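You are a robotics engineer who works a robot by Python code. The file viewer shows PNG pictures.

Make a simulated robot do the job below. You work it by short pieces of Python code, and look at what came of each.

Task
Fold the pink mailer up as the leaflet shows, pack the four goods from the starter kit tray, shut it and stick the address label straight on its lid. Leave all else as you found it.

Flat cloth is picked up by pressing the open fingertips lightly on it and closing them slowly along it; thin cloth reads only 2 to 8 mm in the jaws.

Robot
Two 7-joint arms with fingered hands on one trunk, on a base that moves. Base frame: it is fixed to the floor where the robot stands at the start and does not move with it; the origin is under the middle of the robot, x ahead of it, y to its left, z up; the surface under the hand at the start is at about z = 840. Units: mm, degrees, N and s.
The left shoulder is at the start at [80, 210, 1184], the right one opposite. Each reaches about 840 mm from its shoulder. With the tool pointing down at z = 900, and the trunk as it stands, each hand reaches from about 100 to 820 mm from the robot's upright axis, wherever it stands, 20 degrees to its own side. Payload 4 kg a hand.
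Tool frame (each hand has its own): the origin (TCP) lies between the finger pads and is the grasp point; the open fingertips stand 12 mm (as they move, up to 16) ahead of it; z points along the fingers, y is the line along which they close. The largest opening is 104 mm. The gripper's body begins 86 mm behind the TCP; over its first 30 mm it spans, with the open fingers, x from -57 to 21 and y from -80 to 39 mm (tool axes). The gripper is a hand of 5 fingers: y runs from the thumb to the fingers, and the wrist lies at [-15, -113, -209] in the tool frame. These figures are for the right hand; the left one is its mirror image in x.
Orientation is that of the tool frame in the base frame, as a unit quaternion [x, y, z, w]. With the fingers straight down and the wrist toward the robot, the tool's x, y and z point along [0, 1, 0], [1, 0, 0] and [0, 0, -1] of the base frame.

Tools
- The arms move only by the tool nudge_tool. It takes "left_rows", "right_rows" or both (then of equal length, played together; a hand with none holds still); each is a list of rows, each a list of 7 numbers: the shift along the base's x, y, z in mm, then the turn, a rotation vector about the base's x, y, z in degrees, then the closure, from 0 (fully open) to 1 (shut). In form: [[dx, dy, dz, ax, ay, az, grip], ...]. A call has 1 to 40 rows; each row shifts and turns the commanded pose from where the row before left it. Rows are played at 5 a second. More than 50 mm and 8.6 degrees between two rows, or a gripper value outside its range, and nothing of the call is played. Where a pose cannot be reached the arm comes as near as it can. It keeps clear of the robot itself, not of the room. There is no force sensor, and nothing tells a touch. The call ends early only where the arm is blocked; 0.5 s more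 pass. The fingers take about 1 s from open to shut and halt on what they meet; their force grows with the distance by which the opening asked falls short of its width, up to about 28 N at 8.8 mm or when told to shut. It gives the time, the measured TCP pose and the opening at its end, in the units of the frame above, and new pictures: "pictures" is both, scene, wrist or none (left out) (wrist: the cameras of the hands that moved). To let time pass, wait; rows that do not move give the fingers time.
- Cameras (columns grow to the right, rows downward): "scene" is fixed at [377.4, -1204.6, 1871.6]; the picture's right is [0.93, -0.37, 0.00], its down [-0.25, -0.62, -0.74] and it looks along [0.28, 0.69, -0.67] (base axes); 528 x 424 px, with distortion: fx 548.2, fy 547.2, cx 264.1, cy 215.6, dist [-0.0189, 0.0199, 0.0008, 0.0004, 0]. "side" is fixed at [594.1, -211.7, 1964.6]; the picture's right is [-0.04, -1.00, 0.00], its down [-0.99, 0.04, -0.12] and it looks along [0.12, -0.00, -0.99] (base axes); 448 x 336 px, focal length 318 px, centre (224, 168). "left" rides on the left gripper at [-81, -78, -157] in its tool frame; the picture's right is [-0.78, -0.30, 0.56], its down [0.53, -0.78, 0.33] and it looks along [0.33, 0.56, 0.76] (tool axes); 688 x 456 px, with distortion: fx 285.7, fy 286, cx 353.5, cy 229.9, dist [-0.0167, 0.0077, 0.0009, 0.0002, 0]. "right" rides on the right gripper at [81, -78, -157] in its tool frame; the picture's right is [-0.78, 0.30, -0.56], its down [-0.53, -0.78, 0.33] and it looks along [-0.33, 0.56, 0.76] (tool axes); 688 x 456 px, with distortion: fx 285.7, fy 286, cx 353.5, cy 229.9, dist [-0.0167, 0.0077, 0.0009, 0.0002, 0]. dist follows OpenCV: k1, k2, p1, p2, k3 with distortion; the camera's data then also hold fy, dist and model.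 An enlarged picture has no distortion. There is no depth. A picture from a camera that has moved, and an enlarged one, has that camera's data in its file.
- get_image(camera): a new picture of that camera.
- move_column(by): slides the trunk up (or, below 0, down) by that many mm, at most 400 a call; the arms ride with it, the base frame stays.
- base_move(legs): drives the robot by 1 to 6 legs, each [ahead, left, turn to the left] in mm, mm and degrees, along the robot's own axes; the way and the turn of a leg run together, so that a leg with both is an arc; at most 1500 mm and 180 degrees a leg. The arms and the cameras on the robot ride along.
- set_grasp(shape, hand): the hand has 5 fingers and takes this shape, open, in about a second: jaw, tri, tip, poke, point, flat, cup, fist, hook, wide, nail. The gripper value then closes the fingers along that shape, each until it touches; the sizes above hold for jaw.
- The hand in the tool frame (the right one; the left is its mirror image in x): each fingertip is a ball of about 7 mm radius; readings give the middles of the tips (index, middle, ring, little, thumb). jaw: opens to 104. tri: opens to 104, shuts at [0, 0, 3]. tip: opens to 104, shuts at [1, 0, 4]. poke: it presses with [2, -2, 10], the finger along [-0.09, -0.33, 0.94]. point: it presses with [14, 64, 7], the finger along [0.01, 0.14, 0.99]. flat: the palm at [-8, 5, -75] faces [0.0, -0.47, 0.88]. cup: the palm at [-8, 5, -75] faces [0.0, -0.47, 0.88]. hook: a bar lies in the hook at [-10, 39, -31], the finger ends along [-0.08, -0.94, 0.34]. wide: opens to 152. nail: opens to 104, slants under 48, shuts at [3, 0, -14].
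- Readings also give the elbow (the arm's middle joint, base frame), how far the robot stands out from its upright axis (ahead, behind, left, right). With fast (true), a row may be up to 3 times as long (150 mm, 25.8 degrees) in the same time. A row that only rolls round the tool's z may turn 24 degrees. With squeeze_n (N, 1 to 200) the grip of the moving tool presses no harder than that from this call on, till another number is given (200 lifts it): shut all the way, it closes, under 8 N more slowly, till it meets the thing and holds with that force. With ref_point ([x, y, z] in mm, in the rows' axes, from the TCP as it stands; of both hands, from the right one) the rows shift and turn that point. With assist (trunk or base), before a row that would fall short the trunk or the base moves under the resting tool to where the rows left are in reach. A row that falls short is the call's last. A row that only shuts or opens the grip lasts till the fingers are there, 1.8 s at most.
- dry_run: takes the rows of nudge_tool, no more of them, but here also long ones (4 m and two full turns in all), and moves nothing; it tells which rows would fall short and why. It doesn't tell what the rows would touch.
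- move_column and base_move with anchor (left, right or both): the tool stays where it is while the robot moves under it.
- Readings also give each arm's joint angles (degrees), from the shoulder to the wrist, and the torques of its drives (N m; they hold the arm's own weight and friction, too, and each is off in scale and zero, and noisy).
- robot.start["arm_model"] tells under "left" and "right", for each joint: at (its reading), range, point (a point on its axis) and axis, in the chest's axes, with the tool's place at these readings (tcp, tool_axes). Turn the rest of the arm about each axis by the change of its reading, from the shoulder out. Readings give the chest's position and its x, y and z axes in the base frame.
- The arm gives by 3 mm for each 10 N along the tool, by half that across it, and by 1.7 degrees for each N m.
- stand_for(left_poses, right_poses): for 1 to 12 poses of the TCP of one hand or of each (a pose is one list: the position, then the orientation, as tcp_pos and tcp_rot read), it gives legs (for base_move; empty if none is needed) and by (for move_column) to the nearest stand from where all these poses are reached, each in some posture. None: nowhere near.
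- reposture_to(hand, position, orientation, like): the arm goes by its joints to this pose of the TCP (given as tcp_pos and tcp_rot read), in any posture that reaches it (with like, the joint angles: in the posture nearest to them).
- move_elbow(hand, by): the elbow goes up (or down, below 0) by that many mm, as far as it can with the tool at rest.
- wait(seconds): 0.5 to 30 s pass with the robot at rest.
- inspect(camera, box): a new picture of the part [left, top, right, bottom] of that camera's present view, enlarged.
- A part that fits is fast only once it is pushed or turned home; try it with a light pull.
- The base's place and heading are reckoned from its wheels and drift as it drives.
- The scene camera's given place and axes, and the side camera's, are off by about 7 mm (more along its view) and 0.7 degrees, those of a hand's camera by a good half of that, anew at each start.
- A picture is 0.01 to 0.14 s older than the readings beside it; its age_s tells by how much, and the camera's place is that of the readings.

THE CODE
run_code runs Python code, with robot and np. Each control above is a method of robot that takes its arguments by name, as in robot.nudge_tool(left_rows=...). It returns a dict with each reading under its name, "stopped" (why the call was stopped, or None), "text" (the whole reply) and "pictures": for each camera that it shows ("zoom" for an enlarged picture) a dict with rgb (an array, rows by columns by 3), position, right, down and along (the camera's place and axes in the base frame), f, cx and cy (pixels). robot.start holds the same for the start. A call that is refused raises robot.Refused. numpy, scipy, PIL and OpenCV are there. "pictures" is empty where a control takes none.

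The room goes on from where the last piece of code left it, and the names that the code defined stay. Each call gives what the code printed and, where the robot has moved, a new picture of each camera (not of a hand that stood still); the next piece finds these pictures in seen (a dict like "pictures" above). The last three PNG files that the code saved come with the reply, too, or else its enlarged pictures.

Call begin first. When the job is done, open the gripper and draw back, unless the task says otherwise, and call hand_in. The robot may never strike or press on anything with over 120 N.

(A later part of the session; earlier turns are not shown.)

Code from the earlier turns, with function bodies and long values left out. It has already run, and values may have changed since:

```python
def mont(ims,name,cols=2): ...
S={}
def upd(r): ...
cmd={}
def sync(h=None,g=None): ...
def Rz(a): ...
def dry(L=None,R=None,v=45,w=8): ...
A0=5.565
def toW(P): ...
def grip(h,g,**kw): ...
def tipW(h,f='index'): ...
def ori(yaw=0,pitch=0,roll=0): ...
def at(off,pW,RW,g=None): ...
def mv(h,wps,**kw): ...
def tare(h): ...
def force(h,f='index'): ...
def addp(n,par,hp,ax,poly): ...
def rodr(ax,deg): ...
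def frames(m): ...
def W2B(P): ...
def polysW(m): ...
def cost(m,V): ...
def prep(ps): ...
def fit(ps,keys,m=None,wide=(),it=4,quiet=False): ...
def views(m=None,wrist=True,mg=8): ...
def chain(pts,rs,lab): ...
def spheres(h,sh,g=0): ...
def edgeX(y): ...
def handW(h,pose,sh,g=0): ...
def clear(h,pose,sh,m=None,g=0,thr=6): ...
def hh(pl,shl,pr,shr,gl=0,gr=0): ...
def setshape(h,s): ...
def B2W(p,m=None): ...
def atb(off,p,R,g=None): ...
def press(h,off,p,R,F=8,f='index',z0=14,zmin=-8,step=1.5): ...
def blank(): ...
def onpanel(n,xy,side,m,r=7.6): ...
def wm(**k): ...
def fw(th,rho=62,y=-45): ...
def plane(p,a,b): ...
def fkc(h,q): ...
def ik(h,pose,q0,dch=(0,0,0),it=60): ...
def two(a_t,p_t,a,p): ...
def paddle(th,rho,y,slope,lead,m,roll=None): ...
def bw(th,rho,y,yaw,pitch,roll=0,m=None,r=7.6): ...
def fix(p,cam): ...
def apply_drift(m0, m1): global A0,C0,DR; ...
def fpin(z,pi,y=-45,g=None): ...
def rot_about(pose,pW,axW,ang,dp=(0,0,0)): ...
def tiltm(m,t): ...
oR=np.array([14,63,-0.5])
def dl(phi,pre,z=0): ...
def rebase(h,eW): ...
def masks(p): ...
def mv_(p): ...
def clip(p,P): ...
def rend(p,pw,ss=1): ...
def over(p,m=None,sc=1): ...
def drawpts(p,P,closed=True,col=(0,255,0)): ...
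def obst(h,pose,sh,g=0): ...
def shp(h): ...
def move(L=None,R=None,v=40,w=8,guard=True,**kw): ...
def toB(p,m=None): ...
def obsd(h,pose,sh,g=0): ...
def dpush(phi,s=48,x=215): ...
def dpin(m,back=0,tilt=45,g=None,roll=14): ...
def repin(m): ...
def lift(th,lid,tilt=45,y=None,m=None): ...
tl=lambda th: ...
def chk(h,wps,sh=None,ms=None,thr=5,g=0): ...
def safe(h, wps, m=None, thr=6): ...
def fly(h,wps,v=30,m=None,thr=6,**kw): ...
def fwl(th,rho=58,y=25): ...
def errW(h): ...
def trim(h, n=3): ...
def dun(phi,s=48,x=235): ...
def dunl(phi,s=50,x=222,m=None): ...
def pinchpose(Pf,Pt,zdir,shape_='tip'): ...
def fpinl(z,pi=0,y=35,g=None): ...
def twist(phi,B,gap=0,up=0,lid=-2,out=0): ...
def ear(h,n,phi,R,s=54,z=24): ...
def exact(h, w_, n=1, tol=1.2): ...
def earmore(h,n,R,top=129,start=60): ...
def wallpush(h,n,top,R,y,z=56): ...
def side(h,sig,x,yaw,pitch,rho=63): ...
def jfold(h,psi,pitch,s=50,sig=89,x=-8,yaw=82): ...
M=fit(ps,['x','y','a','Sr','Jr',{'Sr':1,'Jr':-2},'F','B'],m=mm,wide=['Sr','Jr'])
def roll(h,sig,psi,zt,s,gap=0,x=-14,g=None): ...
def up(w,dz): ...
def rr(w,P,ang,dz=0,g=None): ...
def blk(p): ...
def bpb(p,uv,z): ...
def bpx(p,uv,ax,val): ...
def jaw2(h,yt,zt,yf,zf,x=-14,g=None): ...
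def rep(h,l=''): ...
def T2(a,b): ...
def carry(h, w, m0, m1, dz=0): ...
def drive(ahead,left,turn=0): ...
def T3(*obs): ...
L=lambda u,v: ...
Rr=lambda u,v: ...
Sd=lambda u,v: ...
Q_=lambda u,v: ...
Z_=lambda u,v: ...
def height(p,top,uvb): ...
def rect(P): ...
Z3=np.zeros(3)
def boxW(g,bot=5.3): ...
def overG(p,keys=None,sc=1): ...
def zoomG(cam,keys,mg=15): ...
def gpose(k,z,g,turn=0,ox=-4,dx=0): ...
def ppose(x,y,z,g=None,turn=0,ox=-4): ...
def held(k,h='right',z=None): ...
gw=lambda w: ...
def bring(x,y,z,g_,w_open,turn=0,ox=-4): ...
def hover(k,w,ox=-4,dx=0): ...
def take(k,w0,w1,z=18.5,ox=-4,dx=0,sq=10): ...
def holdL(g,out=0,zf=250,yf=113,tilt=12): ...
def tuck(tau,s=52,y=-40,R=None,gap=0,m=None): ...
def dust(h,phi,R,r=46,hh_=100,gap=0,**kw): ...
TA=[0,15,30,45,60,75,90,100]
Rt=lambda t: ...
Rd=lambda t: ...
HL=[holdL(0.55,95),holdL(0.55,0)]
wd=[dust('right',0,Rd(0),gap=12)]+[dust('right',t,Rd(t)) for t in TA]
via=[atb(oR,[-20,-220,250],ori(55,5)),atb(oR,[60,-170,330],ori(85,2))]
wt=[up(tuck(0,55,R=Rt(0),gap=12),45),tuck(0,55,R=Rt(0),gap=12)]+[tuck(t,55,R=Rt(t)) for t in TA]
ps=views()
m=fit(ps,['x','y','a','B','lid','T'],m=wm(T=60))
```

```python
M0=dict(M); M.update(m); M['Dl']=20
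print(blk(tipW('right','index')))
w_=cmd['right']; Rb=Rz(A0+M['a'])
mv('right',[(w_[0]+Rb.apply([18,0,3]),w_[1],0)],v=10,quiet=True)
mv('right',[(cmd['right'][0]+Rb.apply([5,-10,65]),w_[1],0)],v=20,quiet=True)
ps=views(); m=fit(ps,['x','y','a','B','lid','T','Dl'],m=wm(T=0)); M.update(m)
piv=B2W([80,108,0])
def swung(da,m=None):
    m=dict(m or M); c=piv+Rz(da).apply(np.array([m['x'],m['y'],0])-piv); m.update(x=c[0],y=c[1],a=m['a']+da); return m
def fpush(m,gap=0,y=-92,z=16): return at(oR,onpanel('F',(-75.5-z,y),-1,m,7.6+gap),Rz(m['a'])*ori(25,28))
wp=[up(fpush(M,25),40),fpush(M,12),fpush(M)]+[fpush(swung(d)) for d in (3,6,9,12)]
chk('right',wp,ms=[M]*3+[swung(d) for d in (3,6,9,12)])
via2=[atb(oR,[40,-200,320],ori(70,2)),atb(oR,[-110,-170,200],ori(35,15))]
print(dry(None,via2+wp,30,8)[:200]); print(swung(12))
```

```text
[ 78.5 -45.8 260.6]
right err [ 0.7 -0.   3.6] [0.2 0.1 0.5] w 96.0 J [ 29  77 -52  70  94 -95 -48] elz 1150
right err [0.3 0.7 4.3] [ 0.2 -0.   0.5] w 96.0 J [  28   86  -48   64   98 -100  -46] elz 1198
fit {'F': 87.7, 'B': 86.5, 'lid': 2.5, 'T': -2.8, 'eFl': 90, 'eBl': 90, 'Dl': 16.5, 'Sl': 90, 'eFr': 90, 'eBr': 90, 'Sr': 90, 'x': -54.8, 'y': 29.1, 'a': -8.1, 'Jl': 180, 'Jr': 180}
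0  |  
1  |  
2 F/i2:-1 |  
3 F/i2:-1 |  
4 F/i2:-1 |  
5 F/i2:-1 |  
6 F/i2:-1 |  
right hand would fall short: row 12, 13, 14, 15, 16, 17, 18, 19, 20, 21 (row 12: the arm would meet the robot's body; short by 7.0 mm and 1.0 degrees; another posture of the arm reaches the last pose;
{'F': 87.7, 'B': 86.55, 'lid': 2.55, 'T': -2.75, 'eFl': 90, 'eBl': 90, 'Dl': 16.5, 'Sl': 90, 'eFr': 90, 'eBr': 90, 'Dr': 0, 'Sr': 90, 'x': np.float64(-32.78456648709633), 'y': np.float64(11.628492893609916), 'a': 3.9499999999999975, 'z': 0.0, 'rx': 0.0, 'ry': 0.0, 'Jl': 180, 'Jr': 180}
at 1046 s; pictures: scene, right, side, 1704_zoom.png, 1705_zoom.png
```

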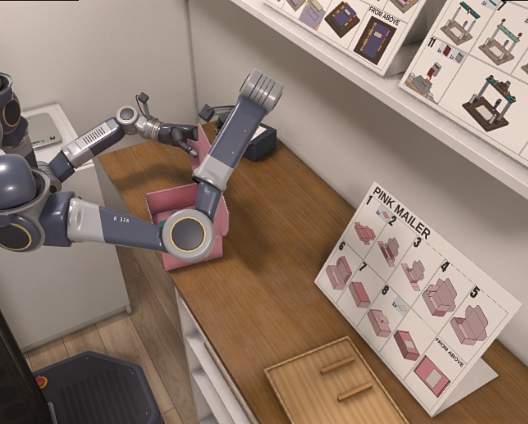

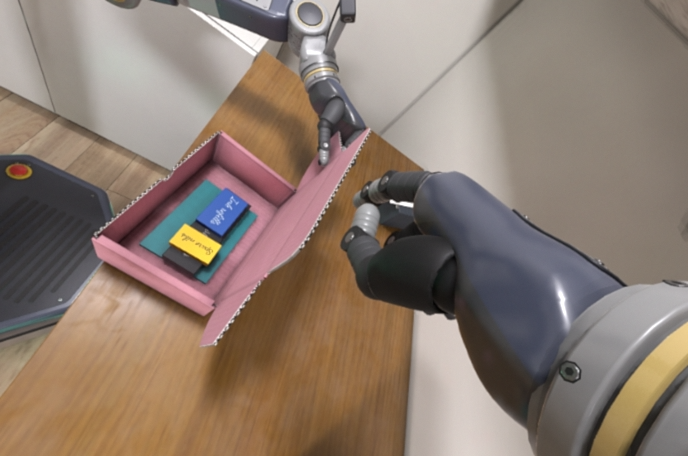

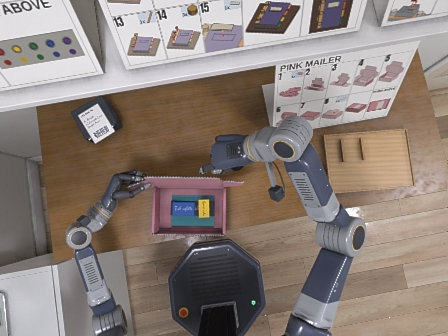

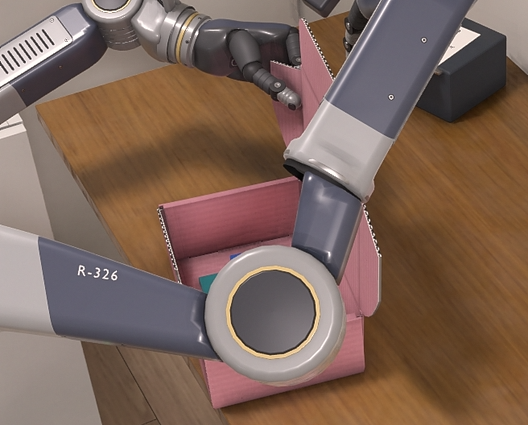

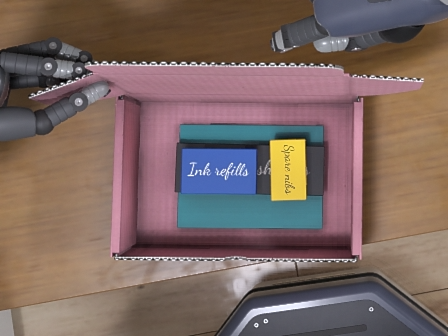

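```python
TA=[-2,15,30,45,60,75,90,100]
tk=lambda t,gap=0: tuck(t,55,y=72,R=Rt(max(t,0)),gap=gap)
wt=[up(tk(-2,14),45),tk(-2,12)]+[tk(t) for t in TA]
chk('right',wt,ms=[M,M]+[wm(T=t) for t in TA])
print(trim('right'))
fly('right',wt[:1],quiet=True); print(trim('right'))
fly('right',wt[1:2],v=15,thr=3,quiet=True); exact('right',wt[1])
mv('right',wt[2:6],v=10,w=4,quiet=True); print(np.round(errW('right'),1))
ps=views(); m=fit(ps,['x','y','a','B','lid','T'],m=wm(T=45))
mont([over(p,m) for p in ps],'a.png')
```

```text
0  |  
1  |  
2 T/i2:-0 |  
3 T/i2:0 |  
4 T/i2:0 |  
5 T/i2:0 |  
6 T/i2:1 |  
7 T/i2:1 |  
8 T/i2:1 |  
9 T/i2:0 |  
[1.  0.6 4.2]
[-1.7 -0.6  0.4]
right err [ 2.6 -0.5 -1.7] [-0.2 -0.2 -0.1] w 96.0 J [ 14  82 -55  62  89 -85 -38] elz 1181
[ 1.9 -0.3  0.3]
fit {'F': 87.7, 'B': 90.8, 'lid': 5.3, 'T': 20.5, 'eFl': 90, 'eBl': 90, 'Dl': 16.5, 'Sl': 90, 'eFr': 90, 'eBr': 90, 'Sr': 90, 'x': -50.0, 'y': 33.4, 'a': -13.2, 'Jl': 180, 'Jr': 180}
at 1053 s; pictures: scene, right, side, a.png
```

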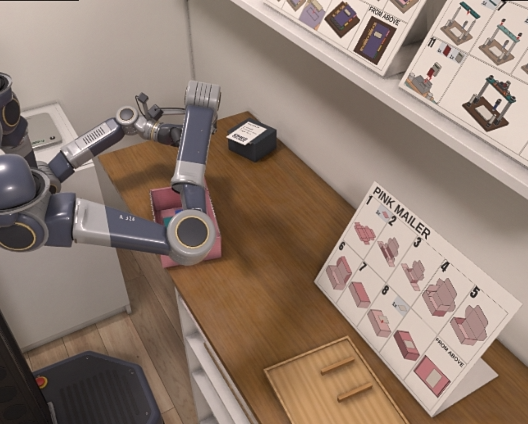

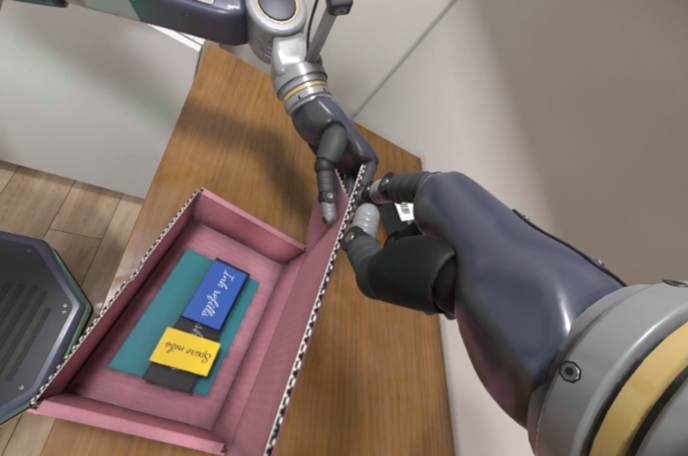

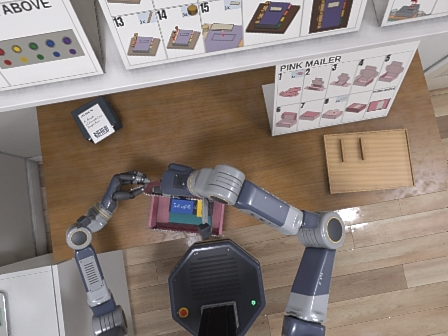

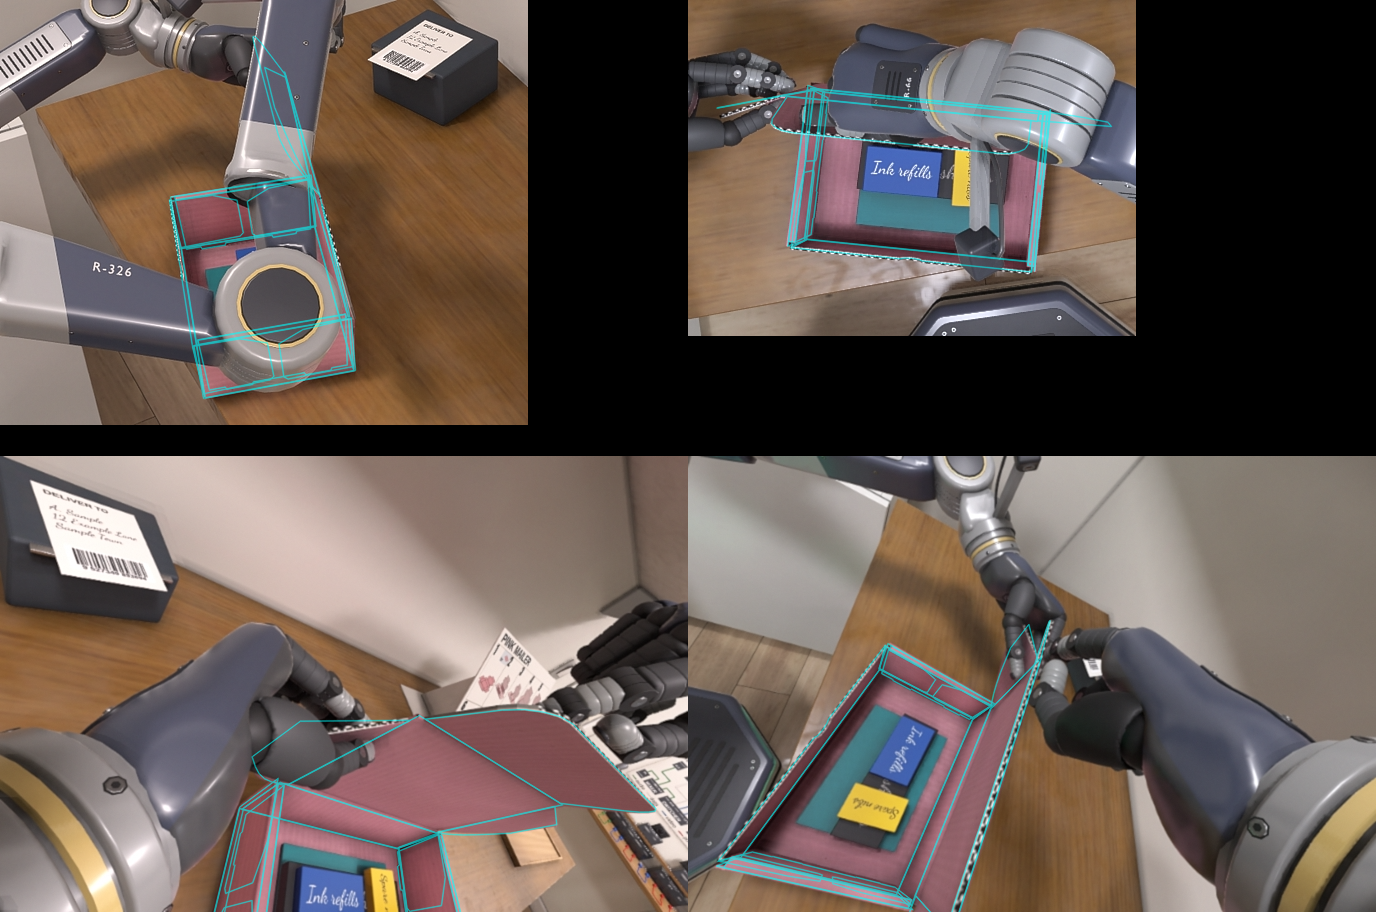

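```python
M.update(m); M['Dl']=25
w_=cmd['right']; Rb=Rz(A0+M['a'])
mv('right',[(w_[0]+Rb.apply([22,0,10]),w_[1],0),(w_[0]+Rb.apply([45,0,20]),w_[1],0)],v=10,quiet=True)
mv('right',[(cmd['right'][0]+Rb.apply([5,-10,55]),w_[1],0)],v=20,quiet=True)
M['T']=0
fly('right',[atb(oR,[60,-200,330],ori(80,2)),atb(oR,[-80,-200,220],ori(60,10))],quiet=True)
ps=views(); m=fit(ps,['x','y','a','B','lid','T','Dl','F']); M.update(m)
mont([over(p,m) for p in ps],'a.png')
piv=tipW('left','thumb')*0.5+tipW('left','index')*0.5; piv=B2W([blk(piv)[0],108,0]); print(blk(piv))
def fpush(m,gap=0,y=-92,z=16): return at(oR,onpanel('F',(-75.5-z,y),-1,m,7.6+gap),Rz(m['a'])*ori(50,22))
DA=np.linspace(0,3-M['a'],6)[1:]
wp=[up(fpush(M,25),70),fpush(M,12),fpush(M)]+[fpush(swung(d)) for d in DA]
chk('right',wp,ms=[M]*3+[swung(d) for d in DA])
print(dry(None,wp,30,8)[:200]); print(swung(DA[-1]))
```

```text
fit {'F': 65.2, 'B': 90.8, 'lid': 4.3, 'T': -12, 'eFl': 90, 'eBl': 90, 'Dl': 25.5, 'Sl': 90, 'eFr': 90, 'eBr': 90, 'Sr': 90, 'x': -36.0, 'y': 26.9, 'a': -9.6, 'Jl': 180, 'Jr': 180}
[ 58.5 108.    0. ]
0 F/i2:0 |  
1 table/i2:3 |  
2 F/i1:-3 eFr/i1:-3 F/i2:-3 F/i0:-1 eFr/i0:-1 |  
3 F/i1:-3 eFr/i1:-3 F/i2:-3 F/i0:-1 eFr/i0:-1 |  
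4 F/i1:-3 eFr/i1:-3 F/i2:-3 F/i0:-1 eFr/i0:-1 |  
5 F/i1:-3 eFr/i1:-3 F/i2:-3 F/i0:-1 eFr/i0:-1 |  
6 F/i1:-3 eFr/i1:-3 F/i2:-3 F/i0:-1 eFr/i0:-1 |  
7 F/i1:-3 eFr/i1:-3 F/i2:-3 F/i0:-1 eFr/i0:-1 |  
right hand would fall short: row 3, 4, 5, 6, 7, 8, 9, 10 (row 3: joint 1, 6 at its end (1 is at the shoulder); short by 31.0 mm and 2.0 degrees; another posture of the arm reaches the last pose; with 
{'F': 65.2, 'B': 90.8, 'lid': 4.300000000000001, 'T': -12, 'eFl': 90, 'eBl': 90, 'Dl': 25.5, 'Sl': 90, 'eFr': 90, 'eBr': 90, 'Dr': 0, 'Sr': 90, 'x': np.float64(-13.160194751339297), 'y': np.float64(12.783973836038854), 'a': np.float64(3.0), 'z': 0.0, 'rx': 0.0, 'ry': 0.0, 'Jl': 180, 'Jr': 180}
at 1059 s; pictures: scene, right, side, a.png
```

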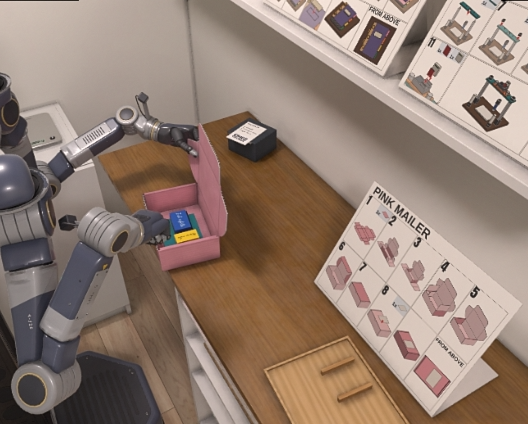

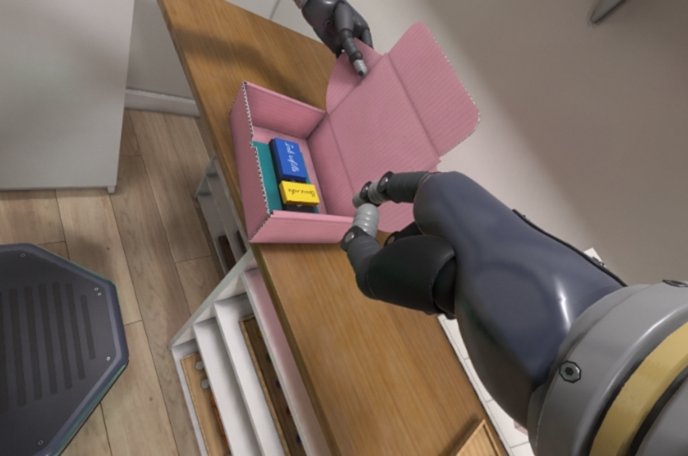

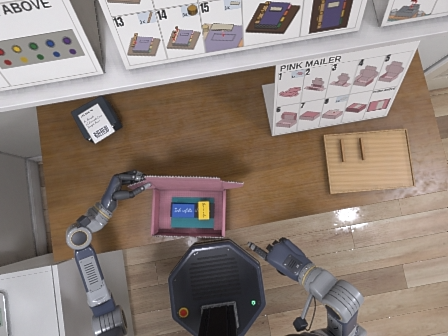

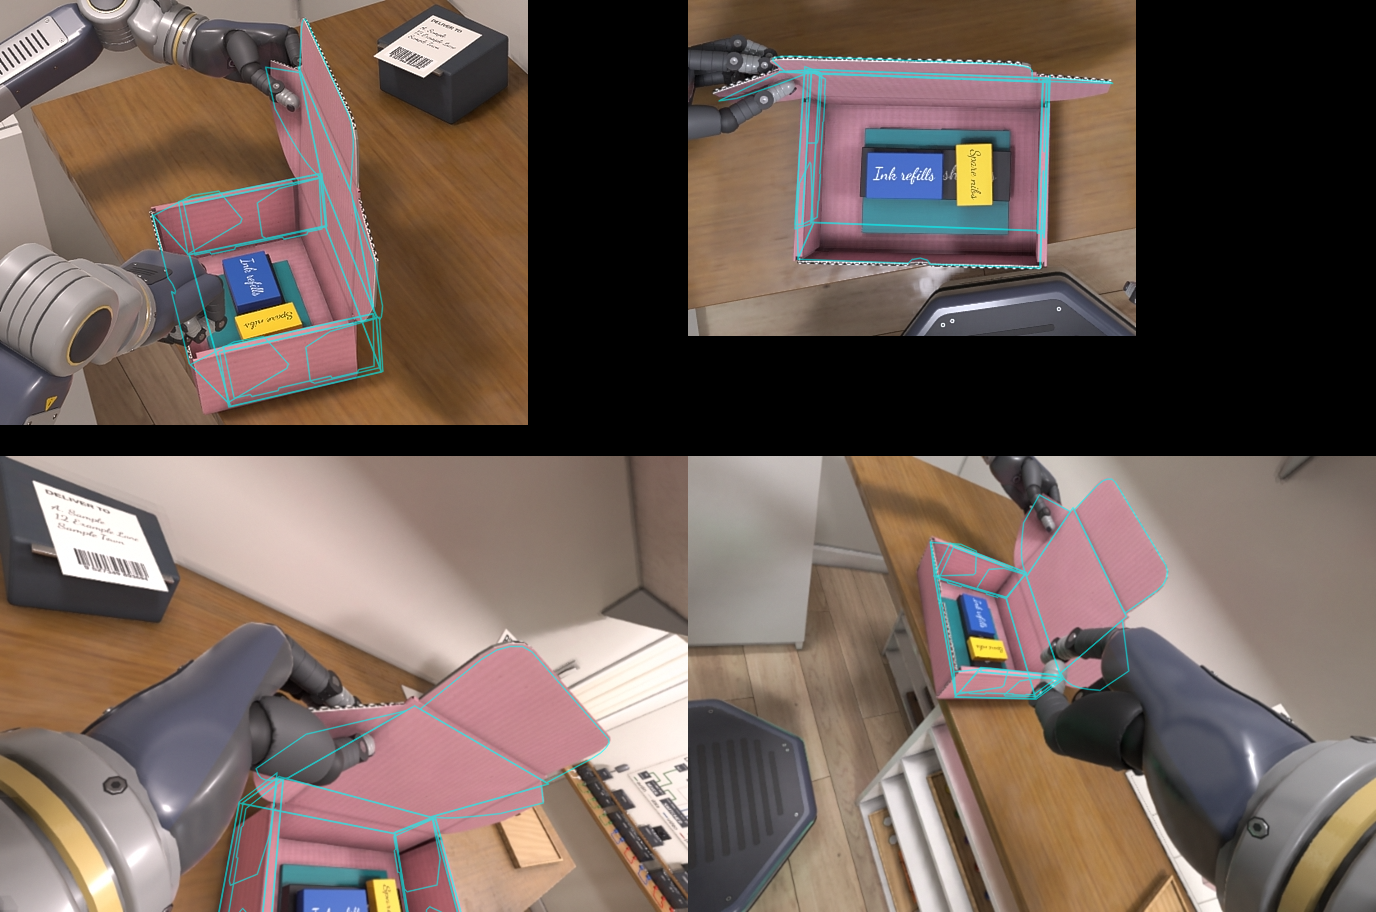

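```python
M.update(x=-57,y=30,a=-9.5,B=87,lid=0,T=0,F=87.7,Dl=20)
m=fit(ps,['x','y','a'],it=3); m=fit(ps,['x','y','a','B','lid','T','Dl','Dr','F'],m=m,it=3); M.update(m)
mont([over(p,m) for p in ps],'a.png')
piv=tipW('left','thumb')*0.5+tipW('left','index')*0.5; print(blk(piv)); piv=B2W([blk(piv)[0],108,0])
DA=np.linspace(0,3-M['a'],6)[1:]
for yaw,pit in((50,22),(70,15),(75,0),(60,0),(40,0)):
    def fpush(m,gap=0,y=-92,z=16): return at(oR,onpanel('F',(-75.5-z,y),-1,m,7.6+gap),Rz(m['a'])*ori(yaw,pit))
    wp=[up(fpush(M,25),70),fpush(M,12),fpush(M)]+[fpush(swung(d)) for d in DA]
    print(yaw,pit,clear('right',wp[2],'point',M),dry(None,wp,30,8)[:160])
print(S['right_joint angles'])
```

```text
fit {'F': 87.7, 'B': 87, 'eFl': 90, 'eBl': 90, 'Dl': 20, 'Sl': 90, 'eFr': 90, 'eBr': 90, 'Sr': 90, 'x': -59, 'y': 30.8, 'a': -9.2, 'Jl': 180, 'Jr': 180}
fit {'F': 85.5, 'B': 87, 'lid': -0.5, 'eFl': 90, 'eBl': 90, 'Dl': 17.0, 'Sl': 90, 'eFr': 90, 'eBr': 90, 'Dr': 2.0, 'Sr': 90, 'x': -59, 'y': 30.5, 'a': -8.8, 'Jl': 180, 'Jr': 180}
[ 83.3 112.2 178.1]
50 22 F/i2:-1 F/i1:5 right hand would fall short: row 2, 3, 4, 5, 6, 7, 8, 9, 10 (row 2: joint 1, 6 at its end (1 is at the shoulder); short by 3.0 mm and 0.0 degrees; another postu
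70 15 F/i2:-1 F/i1:-1 eFr/i1:-1 F/i0:1 eFr/i0:1 Sr/i1:2 Sr/i0:3 right hand would fall short: row 3, 4, 5, 6, 7, 8, 9 (row 3: joint 1, 6 at its end (1 is at the shoulder); short by 16.0 mm and 1.0 degrees; another posture of 
75 0 F/i0:-7 F/i1:-6 eFr/i0:-5 F/i2:-3 Sr/i0:-1 Sr/m0:-0 Pr/m0:-0 every row is in reach
right fingertips at the last pose, as now bent (base frame): [[535.0, -227.0, 854.0], [550.0, -299.0, 912.0], [565.0, -303.0, 917.0], [577
60 0 F/i1:-3 F/i2:-2 F/i0:-2 eFr/i0:-1 Sr/m0:3 Sr/m1:3 eFr/i1:3 every row is in reach
right fingertips at the last pose, as now bent (base frame): [[535.0, -228.0, 854.0], [530.0, -301.0, 912.0], [544.0, -309.0, 917.0], [555
40 0 F/i2:-1 F/i1:-0 F/i0:3 right hand would fall short: row 2, 3, 4, 5, 6, 8, 9 (row 2: the arm would meet the robot's body; short by 23.0 mm and 2.0 degrees; another posture of the arm r
[99.7, 40.8, -62.1, 140.0, 88.2, -97.6, -18.9]
at 1059 s; pictures: scene, side, a.png
```

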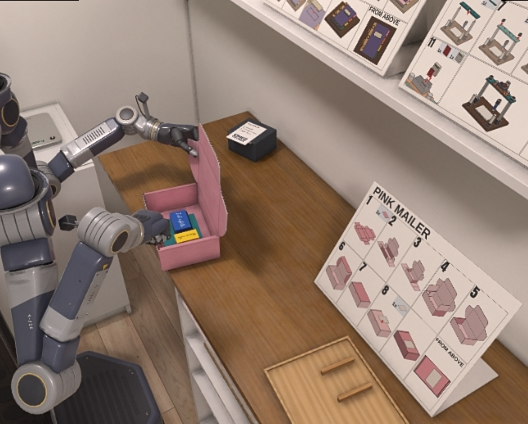

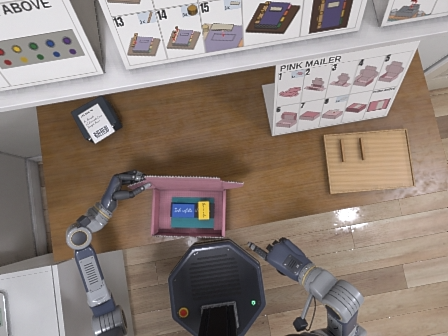

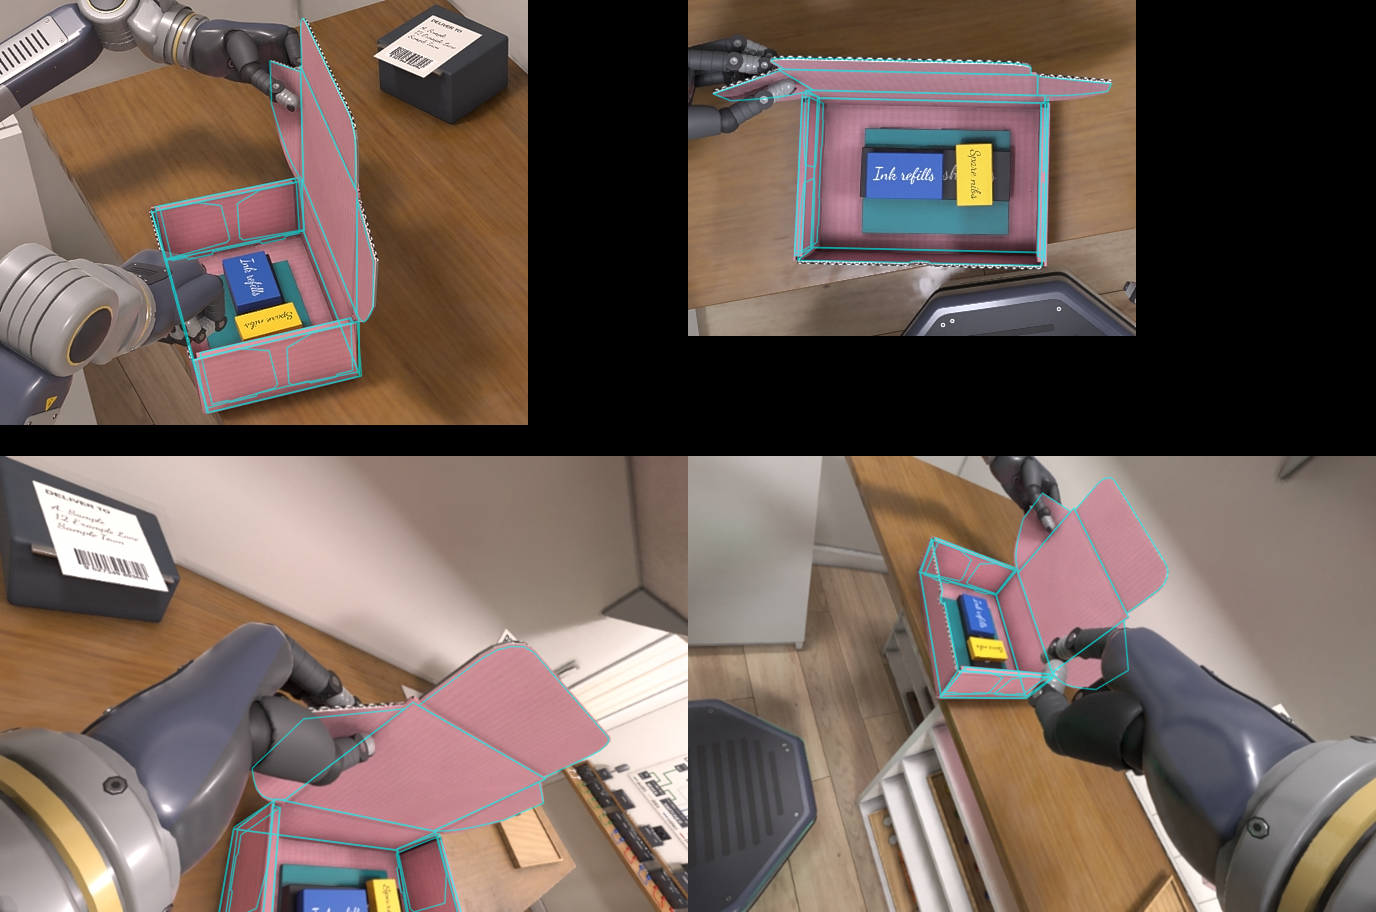

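```python
setshape('right','jaw'); cmd['right'][2]=0
W1=[jaw2('right',140,115,89,116,x=-5),jaw2('right',140,50,89,51,x=-5)]
chk('right',W1)
fly('right',[atb(Z3,[-30,-170,170],ori(80,0),0.5)]+W1[:1],quiet=True); print(trim('right'))
fly('right',W1[1:],thr=3,v=15,quiet=True); exact('right',W1[1])
grip('right',1.0,squeeze_n=8); upd(robot.wait(seconds=0.6)); rep('right')
w0=tuple(cmd['right']); DA=np.linspace(0,2-M['a'],5)[1:]
mv('right',[carry('right',w0,M,swung(d)) for d in DA],v=6,w=1,quiet=True); M.update(swung(DA[-1])); M['Dl']=8; rep('right')
ps=views(); m=fit(ps,['x','y','a'],it=3); m=fit(ps,['x','y','a','B','lid','T','Dl','Dr','F'],m=m,it=3)
mont([over(p,m) for p in ps],'a.png')
```

```text
0  |  
1  |  
right err [ 1.6  3.7 -2.6] [-0.3 -0.1 -0.2] w 37.7 J [ 49  52 -72 104  77 -82 -37] elz 1038
[ 1.8  2.6 -2.5]
right err [ 1.3 -1.  -2.5] [-0.2  0.2  0.2] w 36.5 J [ 54  44 -80  99  72 -77 -46] elz 1015
 [ 0.2 -1.6  1.2] 6.8 th [  -4.7 -126.9   51.3] ix [  -9.7 -106.2   50.7] mid [   6.6 -105.6   51. ]
 [-0.2 -1.4  1.5] 6.6 th [  -5.3 -126.8   51.6] ix [ -10.3 -105.3   51. ] mid [   6.  -105.6   51.4]
fit {'F': 85.5, 'B': 87, 'lid': -0.5, 'eFl': 90, 'eBl': 90, 'Dl': 8, 'Sl': 90, 'eFr': 90, 'eBr': 90, 'Dr': 2.0, 'Sr': 90, 'x': np.float64(-39.7), 'y': np.float64(13.7), 'a': np.float64(1.7), 'Jl': 180, 'Jr': 180}
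fit {'F': 85.5, 'B': 87, 'lid': -0.5, 'T': -1.0, 'eFl': 90, 'eBl': 90, 'Dl': 7, 'Sl': 90, 'eFr': 90, 'eBr': 90, 'Dr': 2.2, 'Sr': 90, 'x': np.float64(-39.7), 'y': np.float64(13.7), 'a': np.float64(1.7), 'Jl': 180, 'Jr': 180}
at 1071 s; pictures: scene, right, side, a.png
```

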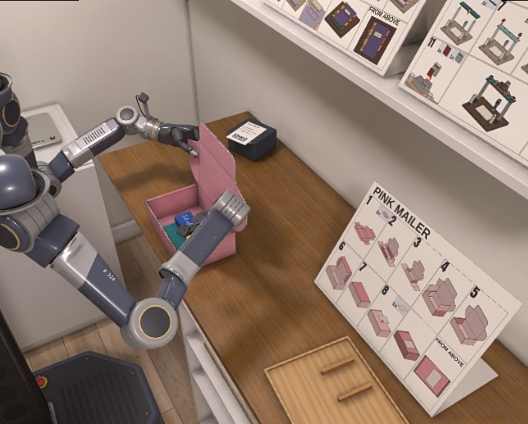

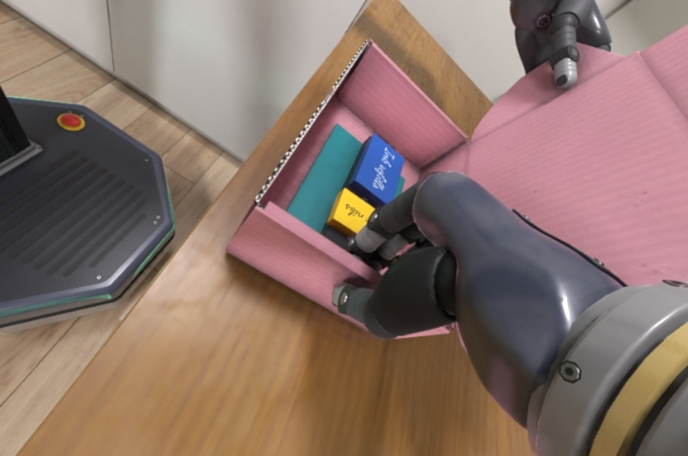

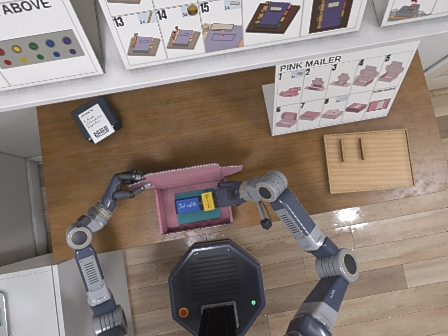

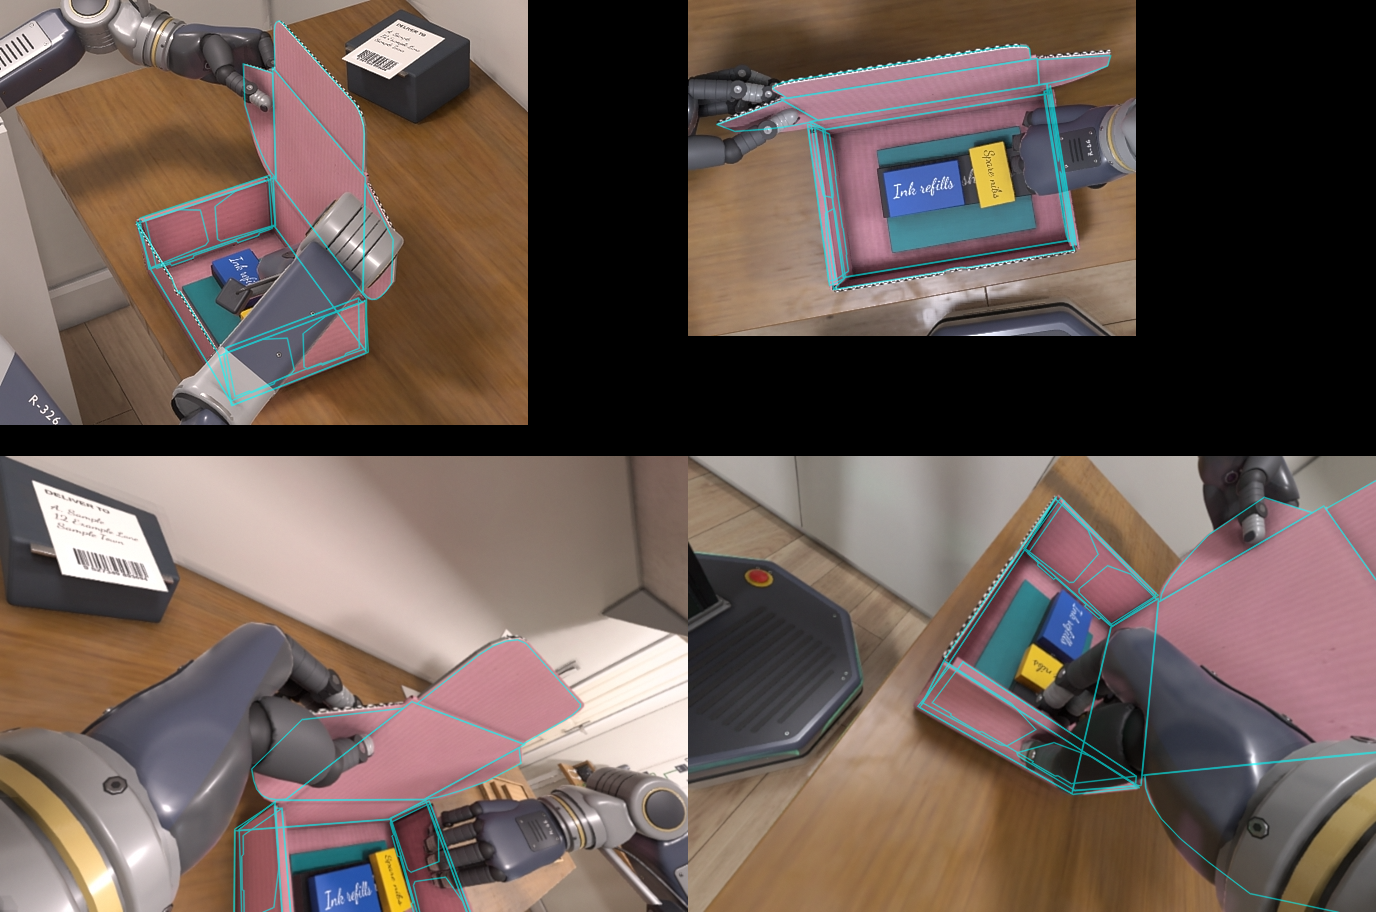

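```python
M.update(m); M['Dl']=1
HL=[holdL(0.7,0),holdL(0.7,0,zf=279,yf=96,tilt=20)]
chk('left',HL+[holdL(0.97,0,zf=279,yf=96,tilt=20)])
print(clear('left',holdL(0.97,0,zf=279,yf=96,tilt=20),'jaw',wm(T=102),g=0.97))
grip('left',0.7); upd(robot.wait(seconds=0.5))
ps=views(); m=fit(ps,['B','lid','T','Dl'],it=3); M.update(m)
HL=[holdL(0.7,0),holdL(0.7,0,zf=279,yf=96,tilt=20)]
mv('left',HL,v=10,w=3,quiet=True); exact('left',HL[1],n=2); rep('left')
grip('left',1.0,squeeze_n=22); upd(robot.wait(seconds=0.6)); rep('left'); print(S['left_fingertips'])
ps=views(); m=fit(ps,['x','y','a','B','lid','T','Dl'],it=3)
mont([over(p,m) for p in ps],'a.png')
```

```text
0  |  
1  |  
2 lid/t2:-1 lid/i2:-1 lid/m2:-0 Dl/r2:0 lid/r2:1 Dl/t2:2 Dl/l2:3 |  
lid/t2:-1 lid/i2:-1 lid/m2:-0 Dl/r2:0 lid/r2:1 Dl/t2:2 T/t2:2
fit {'F': 85.5, 'B': 87, 'lid': -0.8, 'T': 0.8, 'eFl': 90, 'eBl': 90, 'Dl': 7.5, 'Sl': 90, 'eFr': 90, 'eBr': 90, 'Dr': 2.2, 'Sr': 90, 'x': np.float64(-39.7), 'y': np.float64(13.7), 'a': np.float64(1.7), 'Jl': 180, 'Jr': 180}
 [-0.6  0.5 -0.3] 29.9 th [ 63.6  96.8 204.4] ix [110.1  93.3 207.1] mid [110.7  99.7 191.1]
 [-0.3  0.2 -0.1] 0.2 th [ 79.7  96.1 203.7] ix [ 92.7  93.4 206.7] mid [ 91.7  99.  191. ]
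[[-4.5, 4.5, 4.3], [12.2, 4.3, 4.4], [28.2, 4.7, 1.3], [43.0, 2.0, -12.1], [-0.1, -8.3, 3.1]]
fit {'F': 85.5, 'B': 87, 'lid': -0.8, 'T': 2.5, 'eFl': 90, 'eBl': 90, 'Dl': 9.0, 'Sl': 90, 'eFr': 90, 'eBr': 90, 'Dr': 2.2, 'Sr': 90, 'x': np.float64(-41.2), 'y': np.float64(12.0), 'a': np.float64(1.8), 'Jl': 180, 'Jr': 180}
at 1078 s; pictures: scene, left, side, a.png
```

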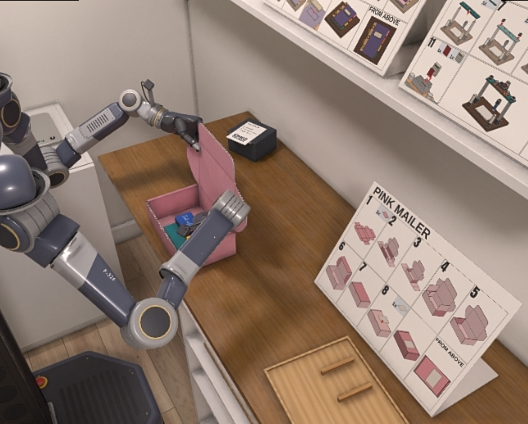

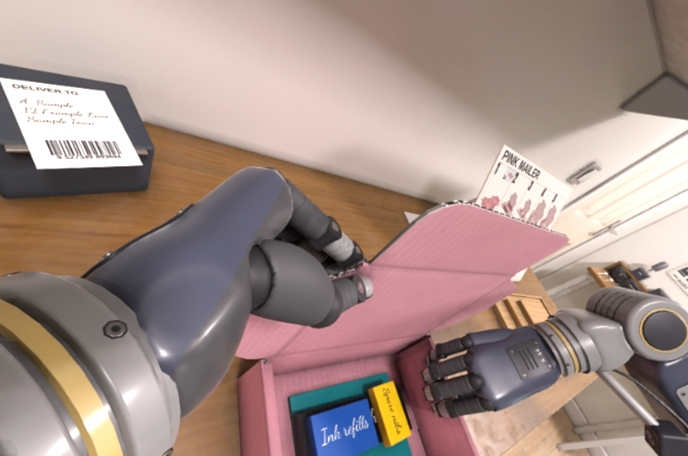

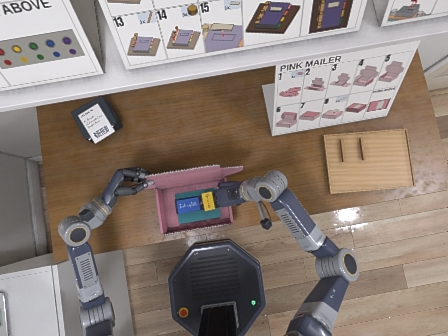

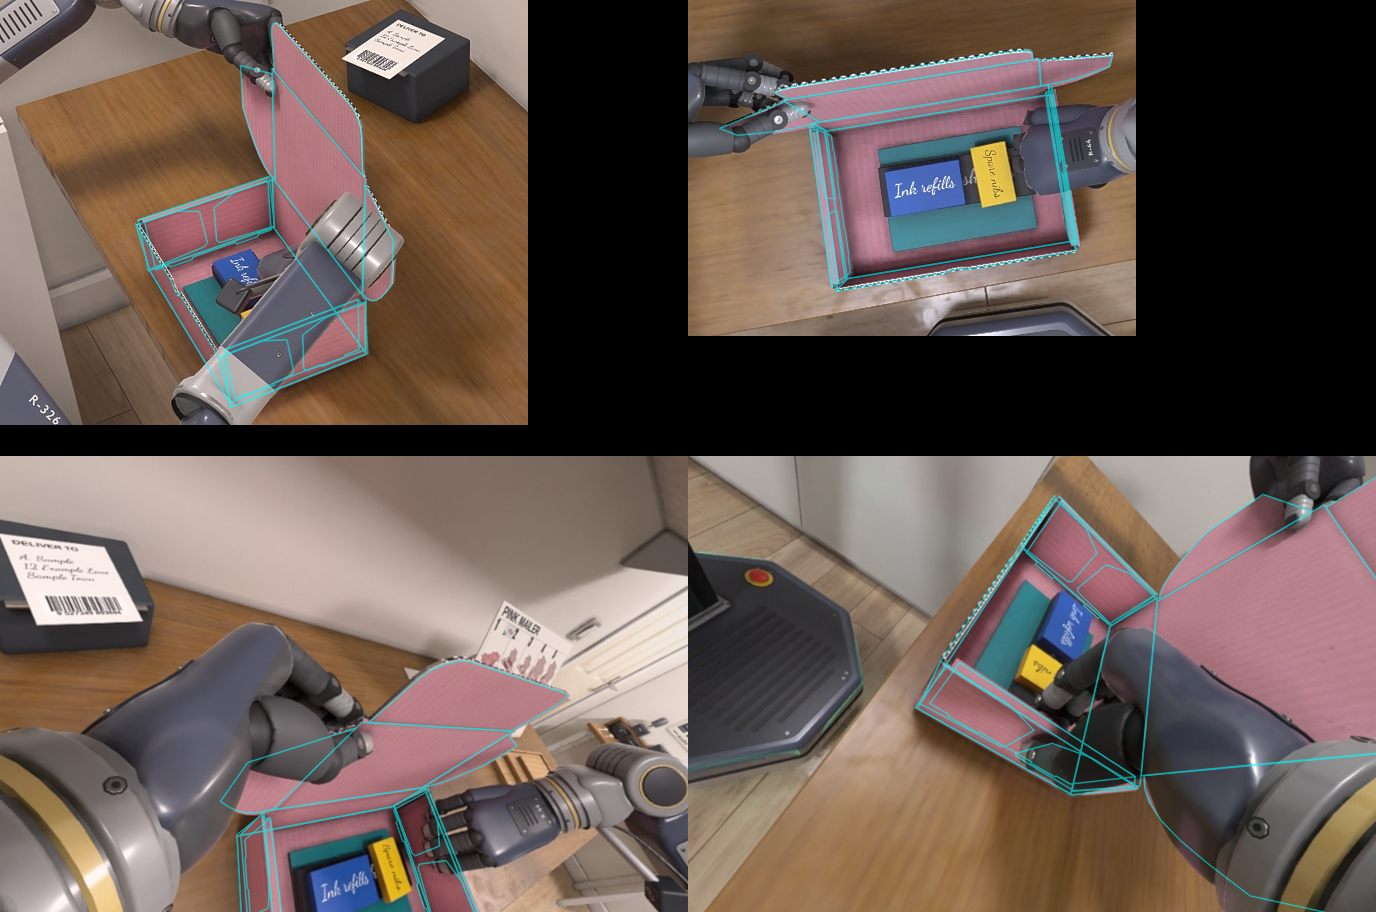

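```python
M.update(m)
tare('left')
for i in range(3):
    mv('left',[up(cmd['left'],-1.0)],quiet=True); print(force('left','thumb'),np.round(errW('left'),1))
    if force('left','thumb')[2]>5: break
grip('right',0.62); upd(robot.wait(seconds=0.5))
mv('right',[up(cmd['right'],70)],v=25,quiet=True)
mv('right',[(cmd['right'][0]+Rz(A0).apply([-15,-80,70]),cmd['right'][1],0.)],v=35,quiet=True)
setshape('right','point')
ps=views(); m=fit(ps,['x','y','a','B','lid','T'],it=3); M.update(m)
tk=lambda t,gap=0: tuck(t,56,y=78,R=Rt(max(t,0)),gap=gap)
TA=[1,15,30,45,60,75,90,100]
wt=[up(tk(1,14),45),tk(1,12)]+[tk(t) for t in TA]
chk('right',wt,ms=[M,M]+[wm(T=t) for t in TA])
fly('right',[atb(oR,[20,-170,330],ori(85,2))]+wt[:1],quiet=True); print(trim('right'))
fly('right',wt[1:2],v=15,thr=3,quiet=True); exact('right',wt[1])
mv('right',wt[2:6],v=10,w=4,quiet=True); print(np.round(errW('right'),1),force('left','thumb'))
ps=views(); m=fit(ps,['x','y','a','B','lid','T'],m=wm(T=40),it=3)
mont([over(p,m) for p in ps],'a.png')
```

```text
[-0.2 -0.7  3.4] [-0.2  0.4  0.7]
[ 2.2 -1.4  6.7] [-1.   0.1  1.5]
right err [ 1.9 -2.3  1.6] [ 0.1 -0.1  0.2] w 100.6 J [ 53  66 -61  91  99 -98 -56] elz 1101
fit {'F': 85.5, 'B': 87, 'lid': -0.8, 'T': 2.2, 'eFl': 90, 'eBl': 90, 'Dl': 9.0, 'Sl': 90, 'eFr': 90, 'eBr': 90, 'Dr': 2.2, 'Sr': 90, 'x': np.float64(-42.0), 'y': np.float64(10.7), 'a': np.float64(1.8), 'Jl': 180, 'Jr': 180}
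0  |  
1  |  
2 T/i2:-0 |  
3 T/i2:0 |  
4 T/i2:0 |  
5 T/i2:0 |  
6 T/i2:1 |  
7 T/i2:1 |  
8 T/i2:1 |  hands 48 t2-i2
9 T/i2:1 |  hands 45 t2-i2
right err [-1.3 -1.1  2.7] [ 0.1 -0.1  0. ] w 0.0 J [  7  93 -59  43 101 -90 -52] elz 1244
[-1.1 -1.2  2.8]
right err [ 2.8 -0.3  2. ] [ 0.2  0.2 -0.4] w 95.8 J [ 19  84 -62  71  97 -81 -34] elz 1191
[ 2.7 -0.6  2. ] [-10.4   0.8   5.7]
fit {'F': 85.5, 'B': 87.5, 'lid': -0.2, 'T': 34.0, 'eFl': 90, 'eBl': 90, 'Dl': 9.0, 'Sl': 90, 'eFr': 90, 'eBr': 90, 'Dr': 2.2, 'Sr': 90, 'x': np.float64(-42.0), 'y': np.float64(10.0), 'a': np.float64(2.1), 'Jl': 180, 'Jr': 180}
at 1094 s; pictures: scene, right, left, side, a.png
```

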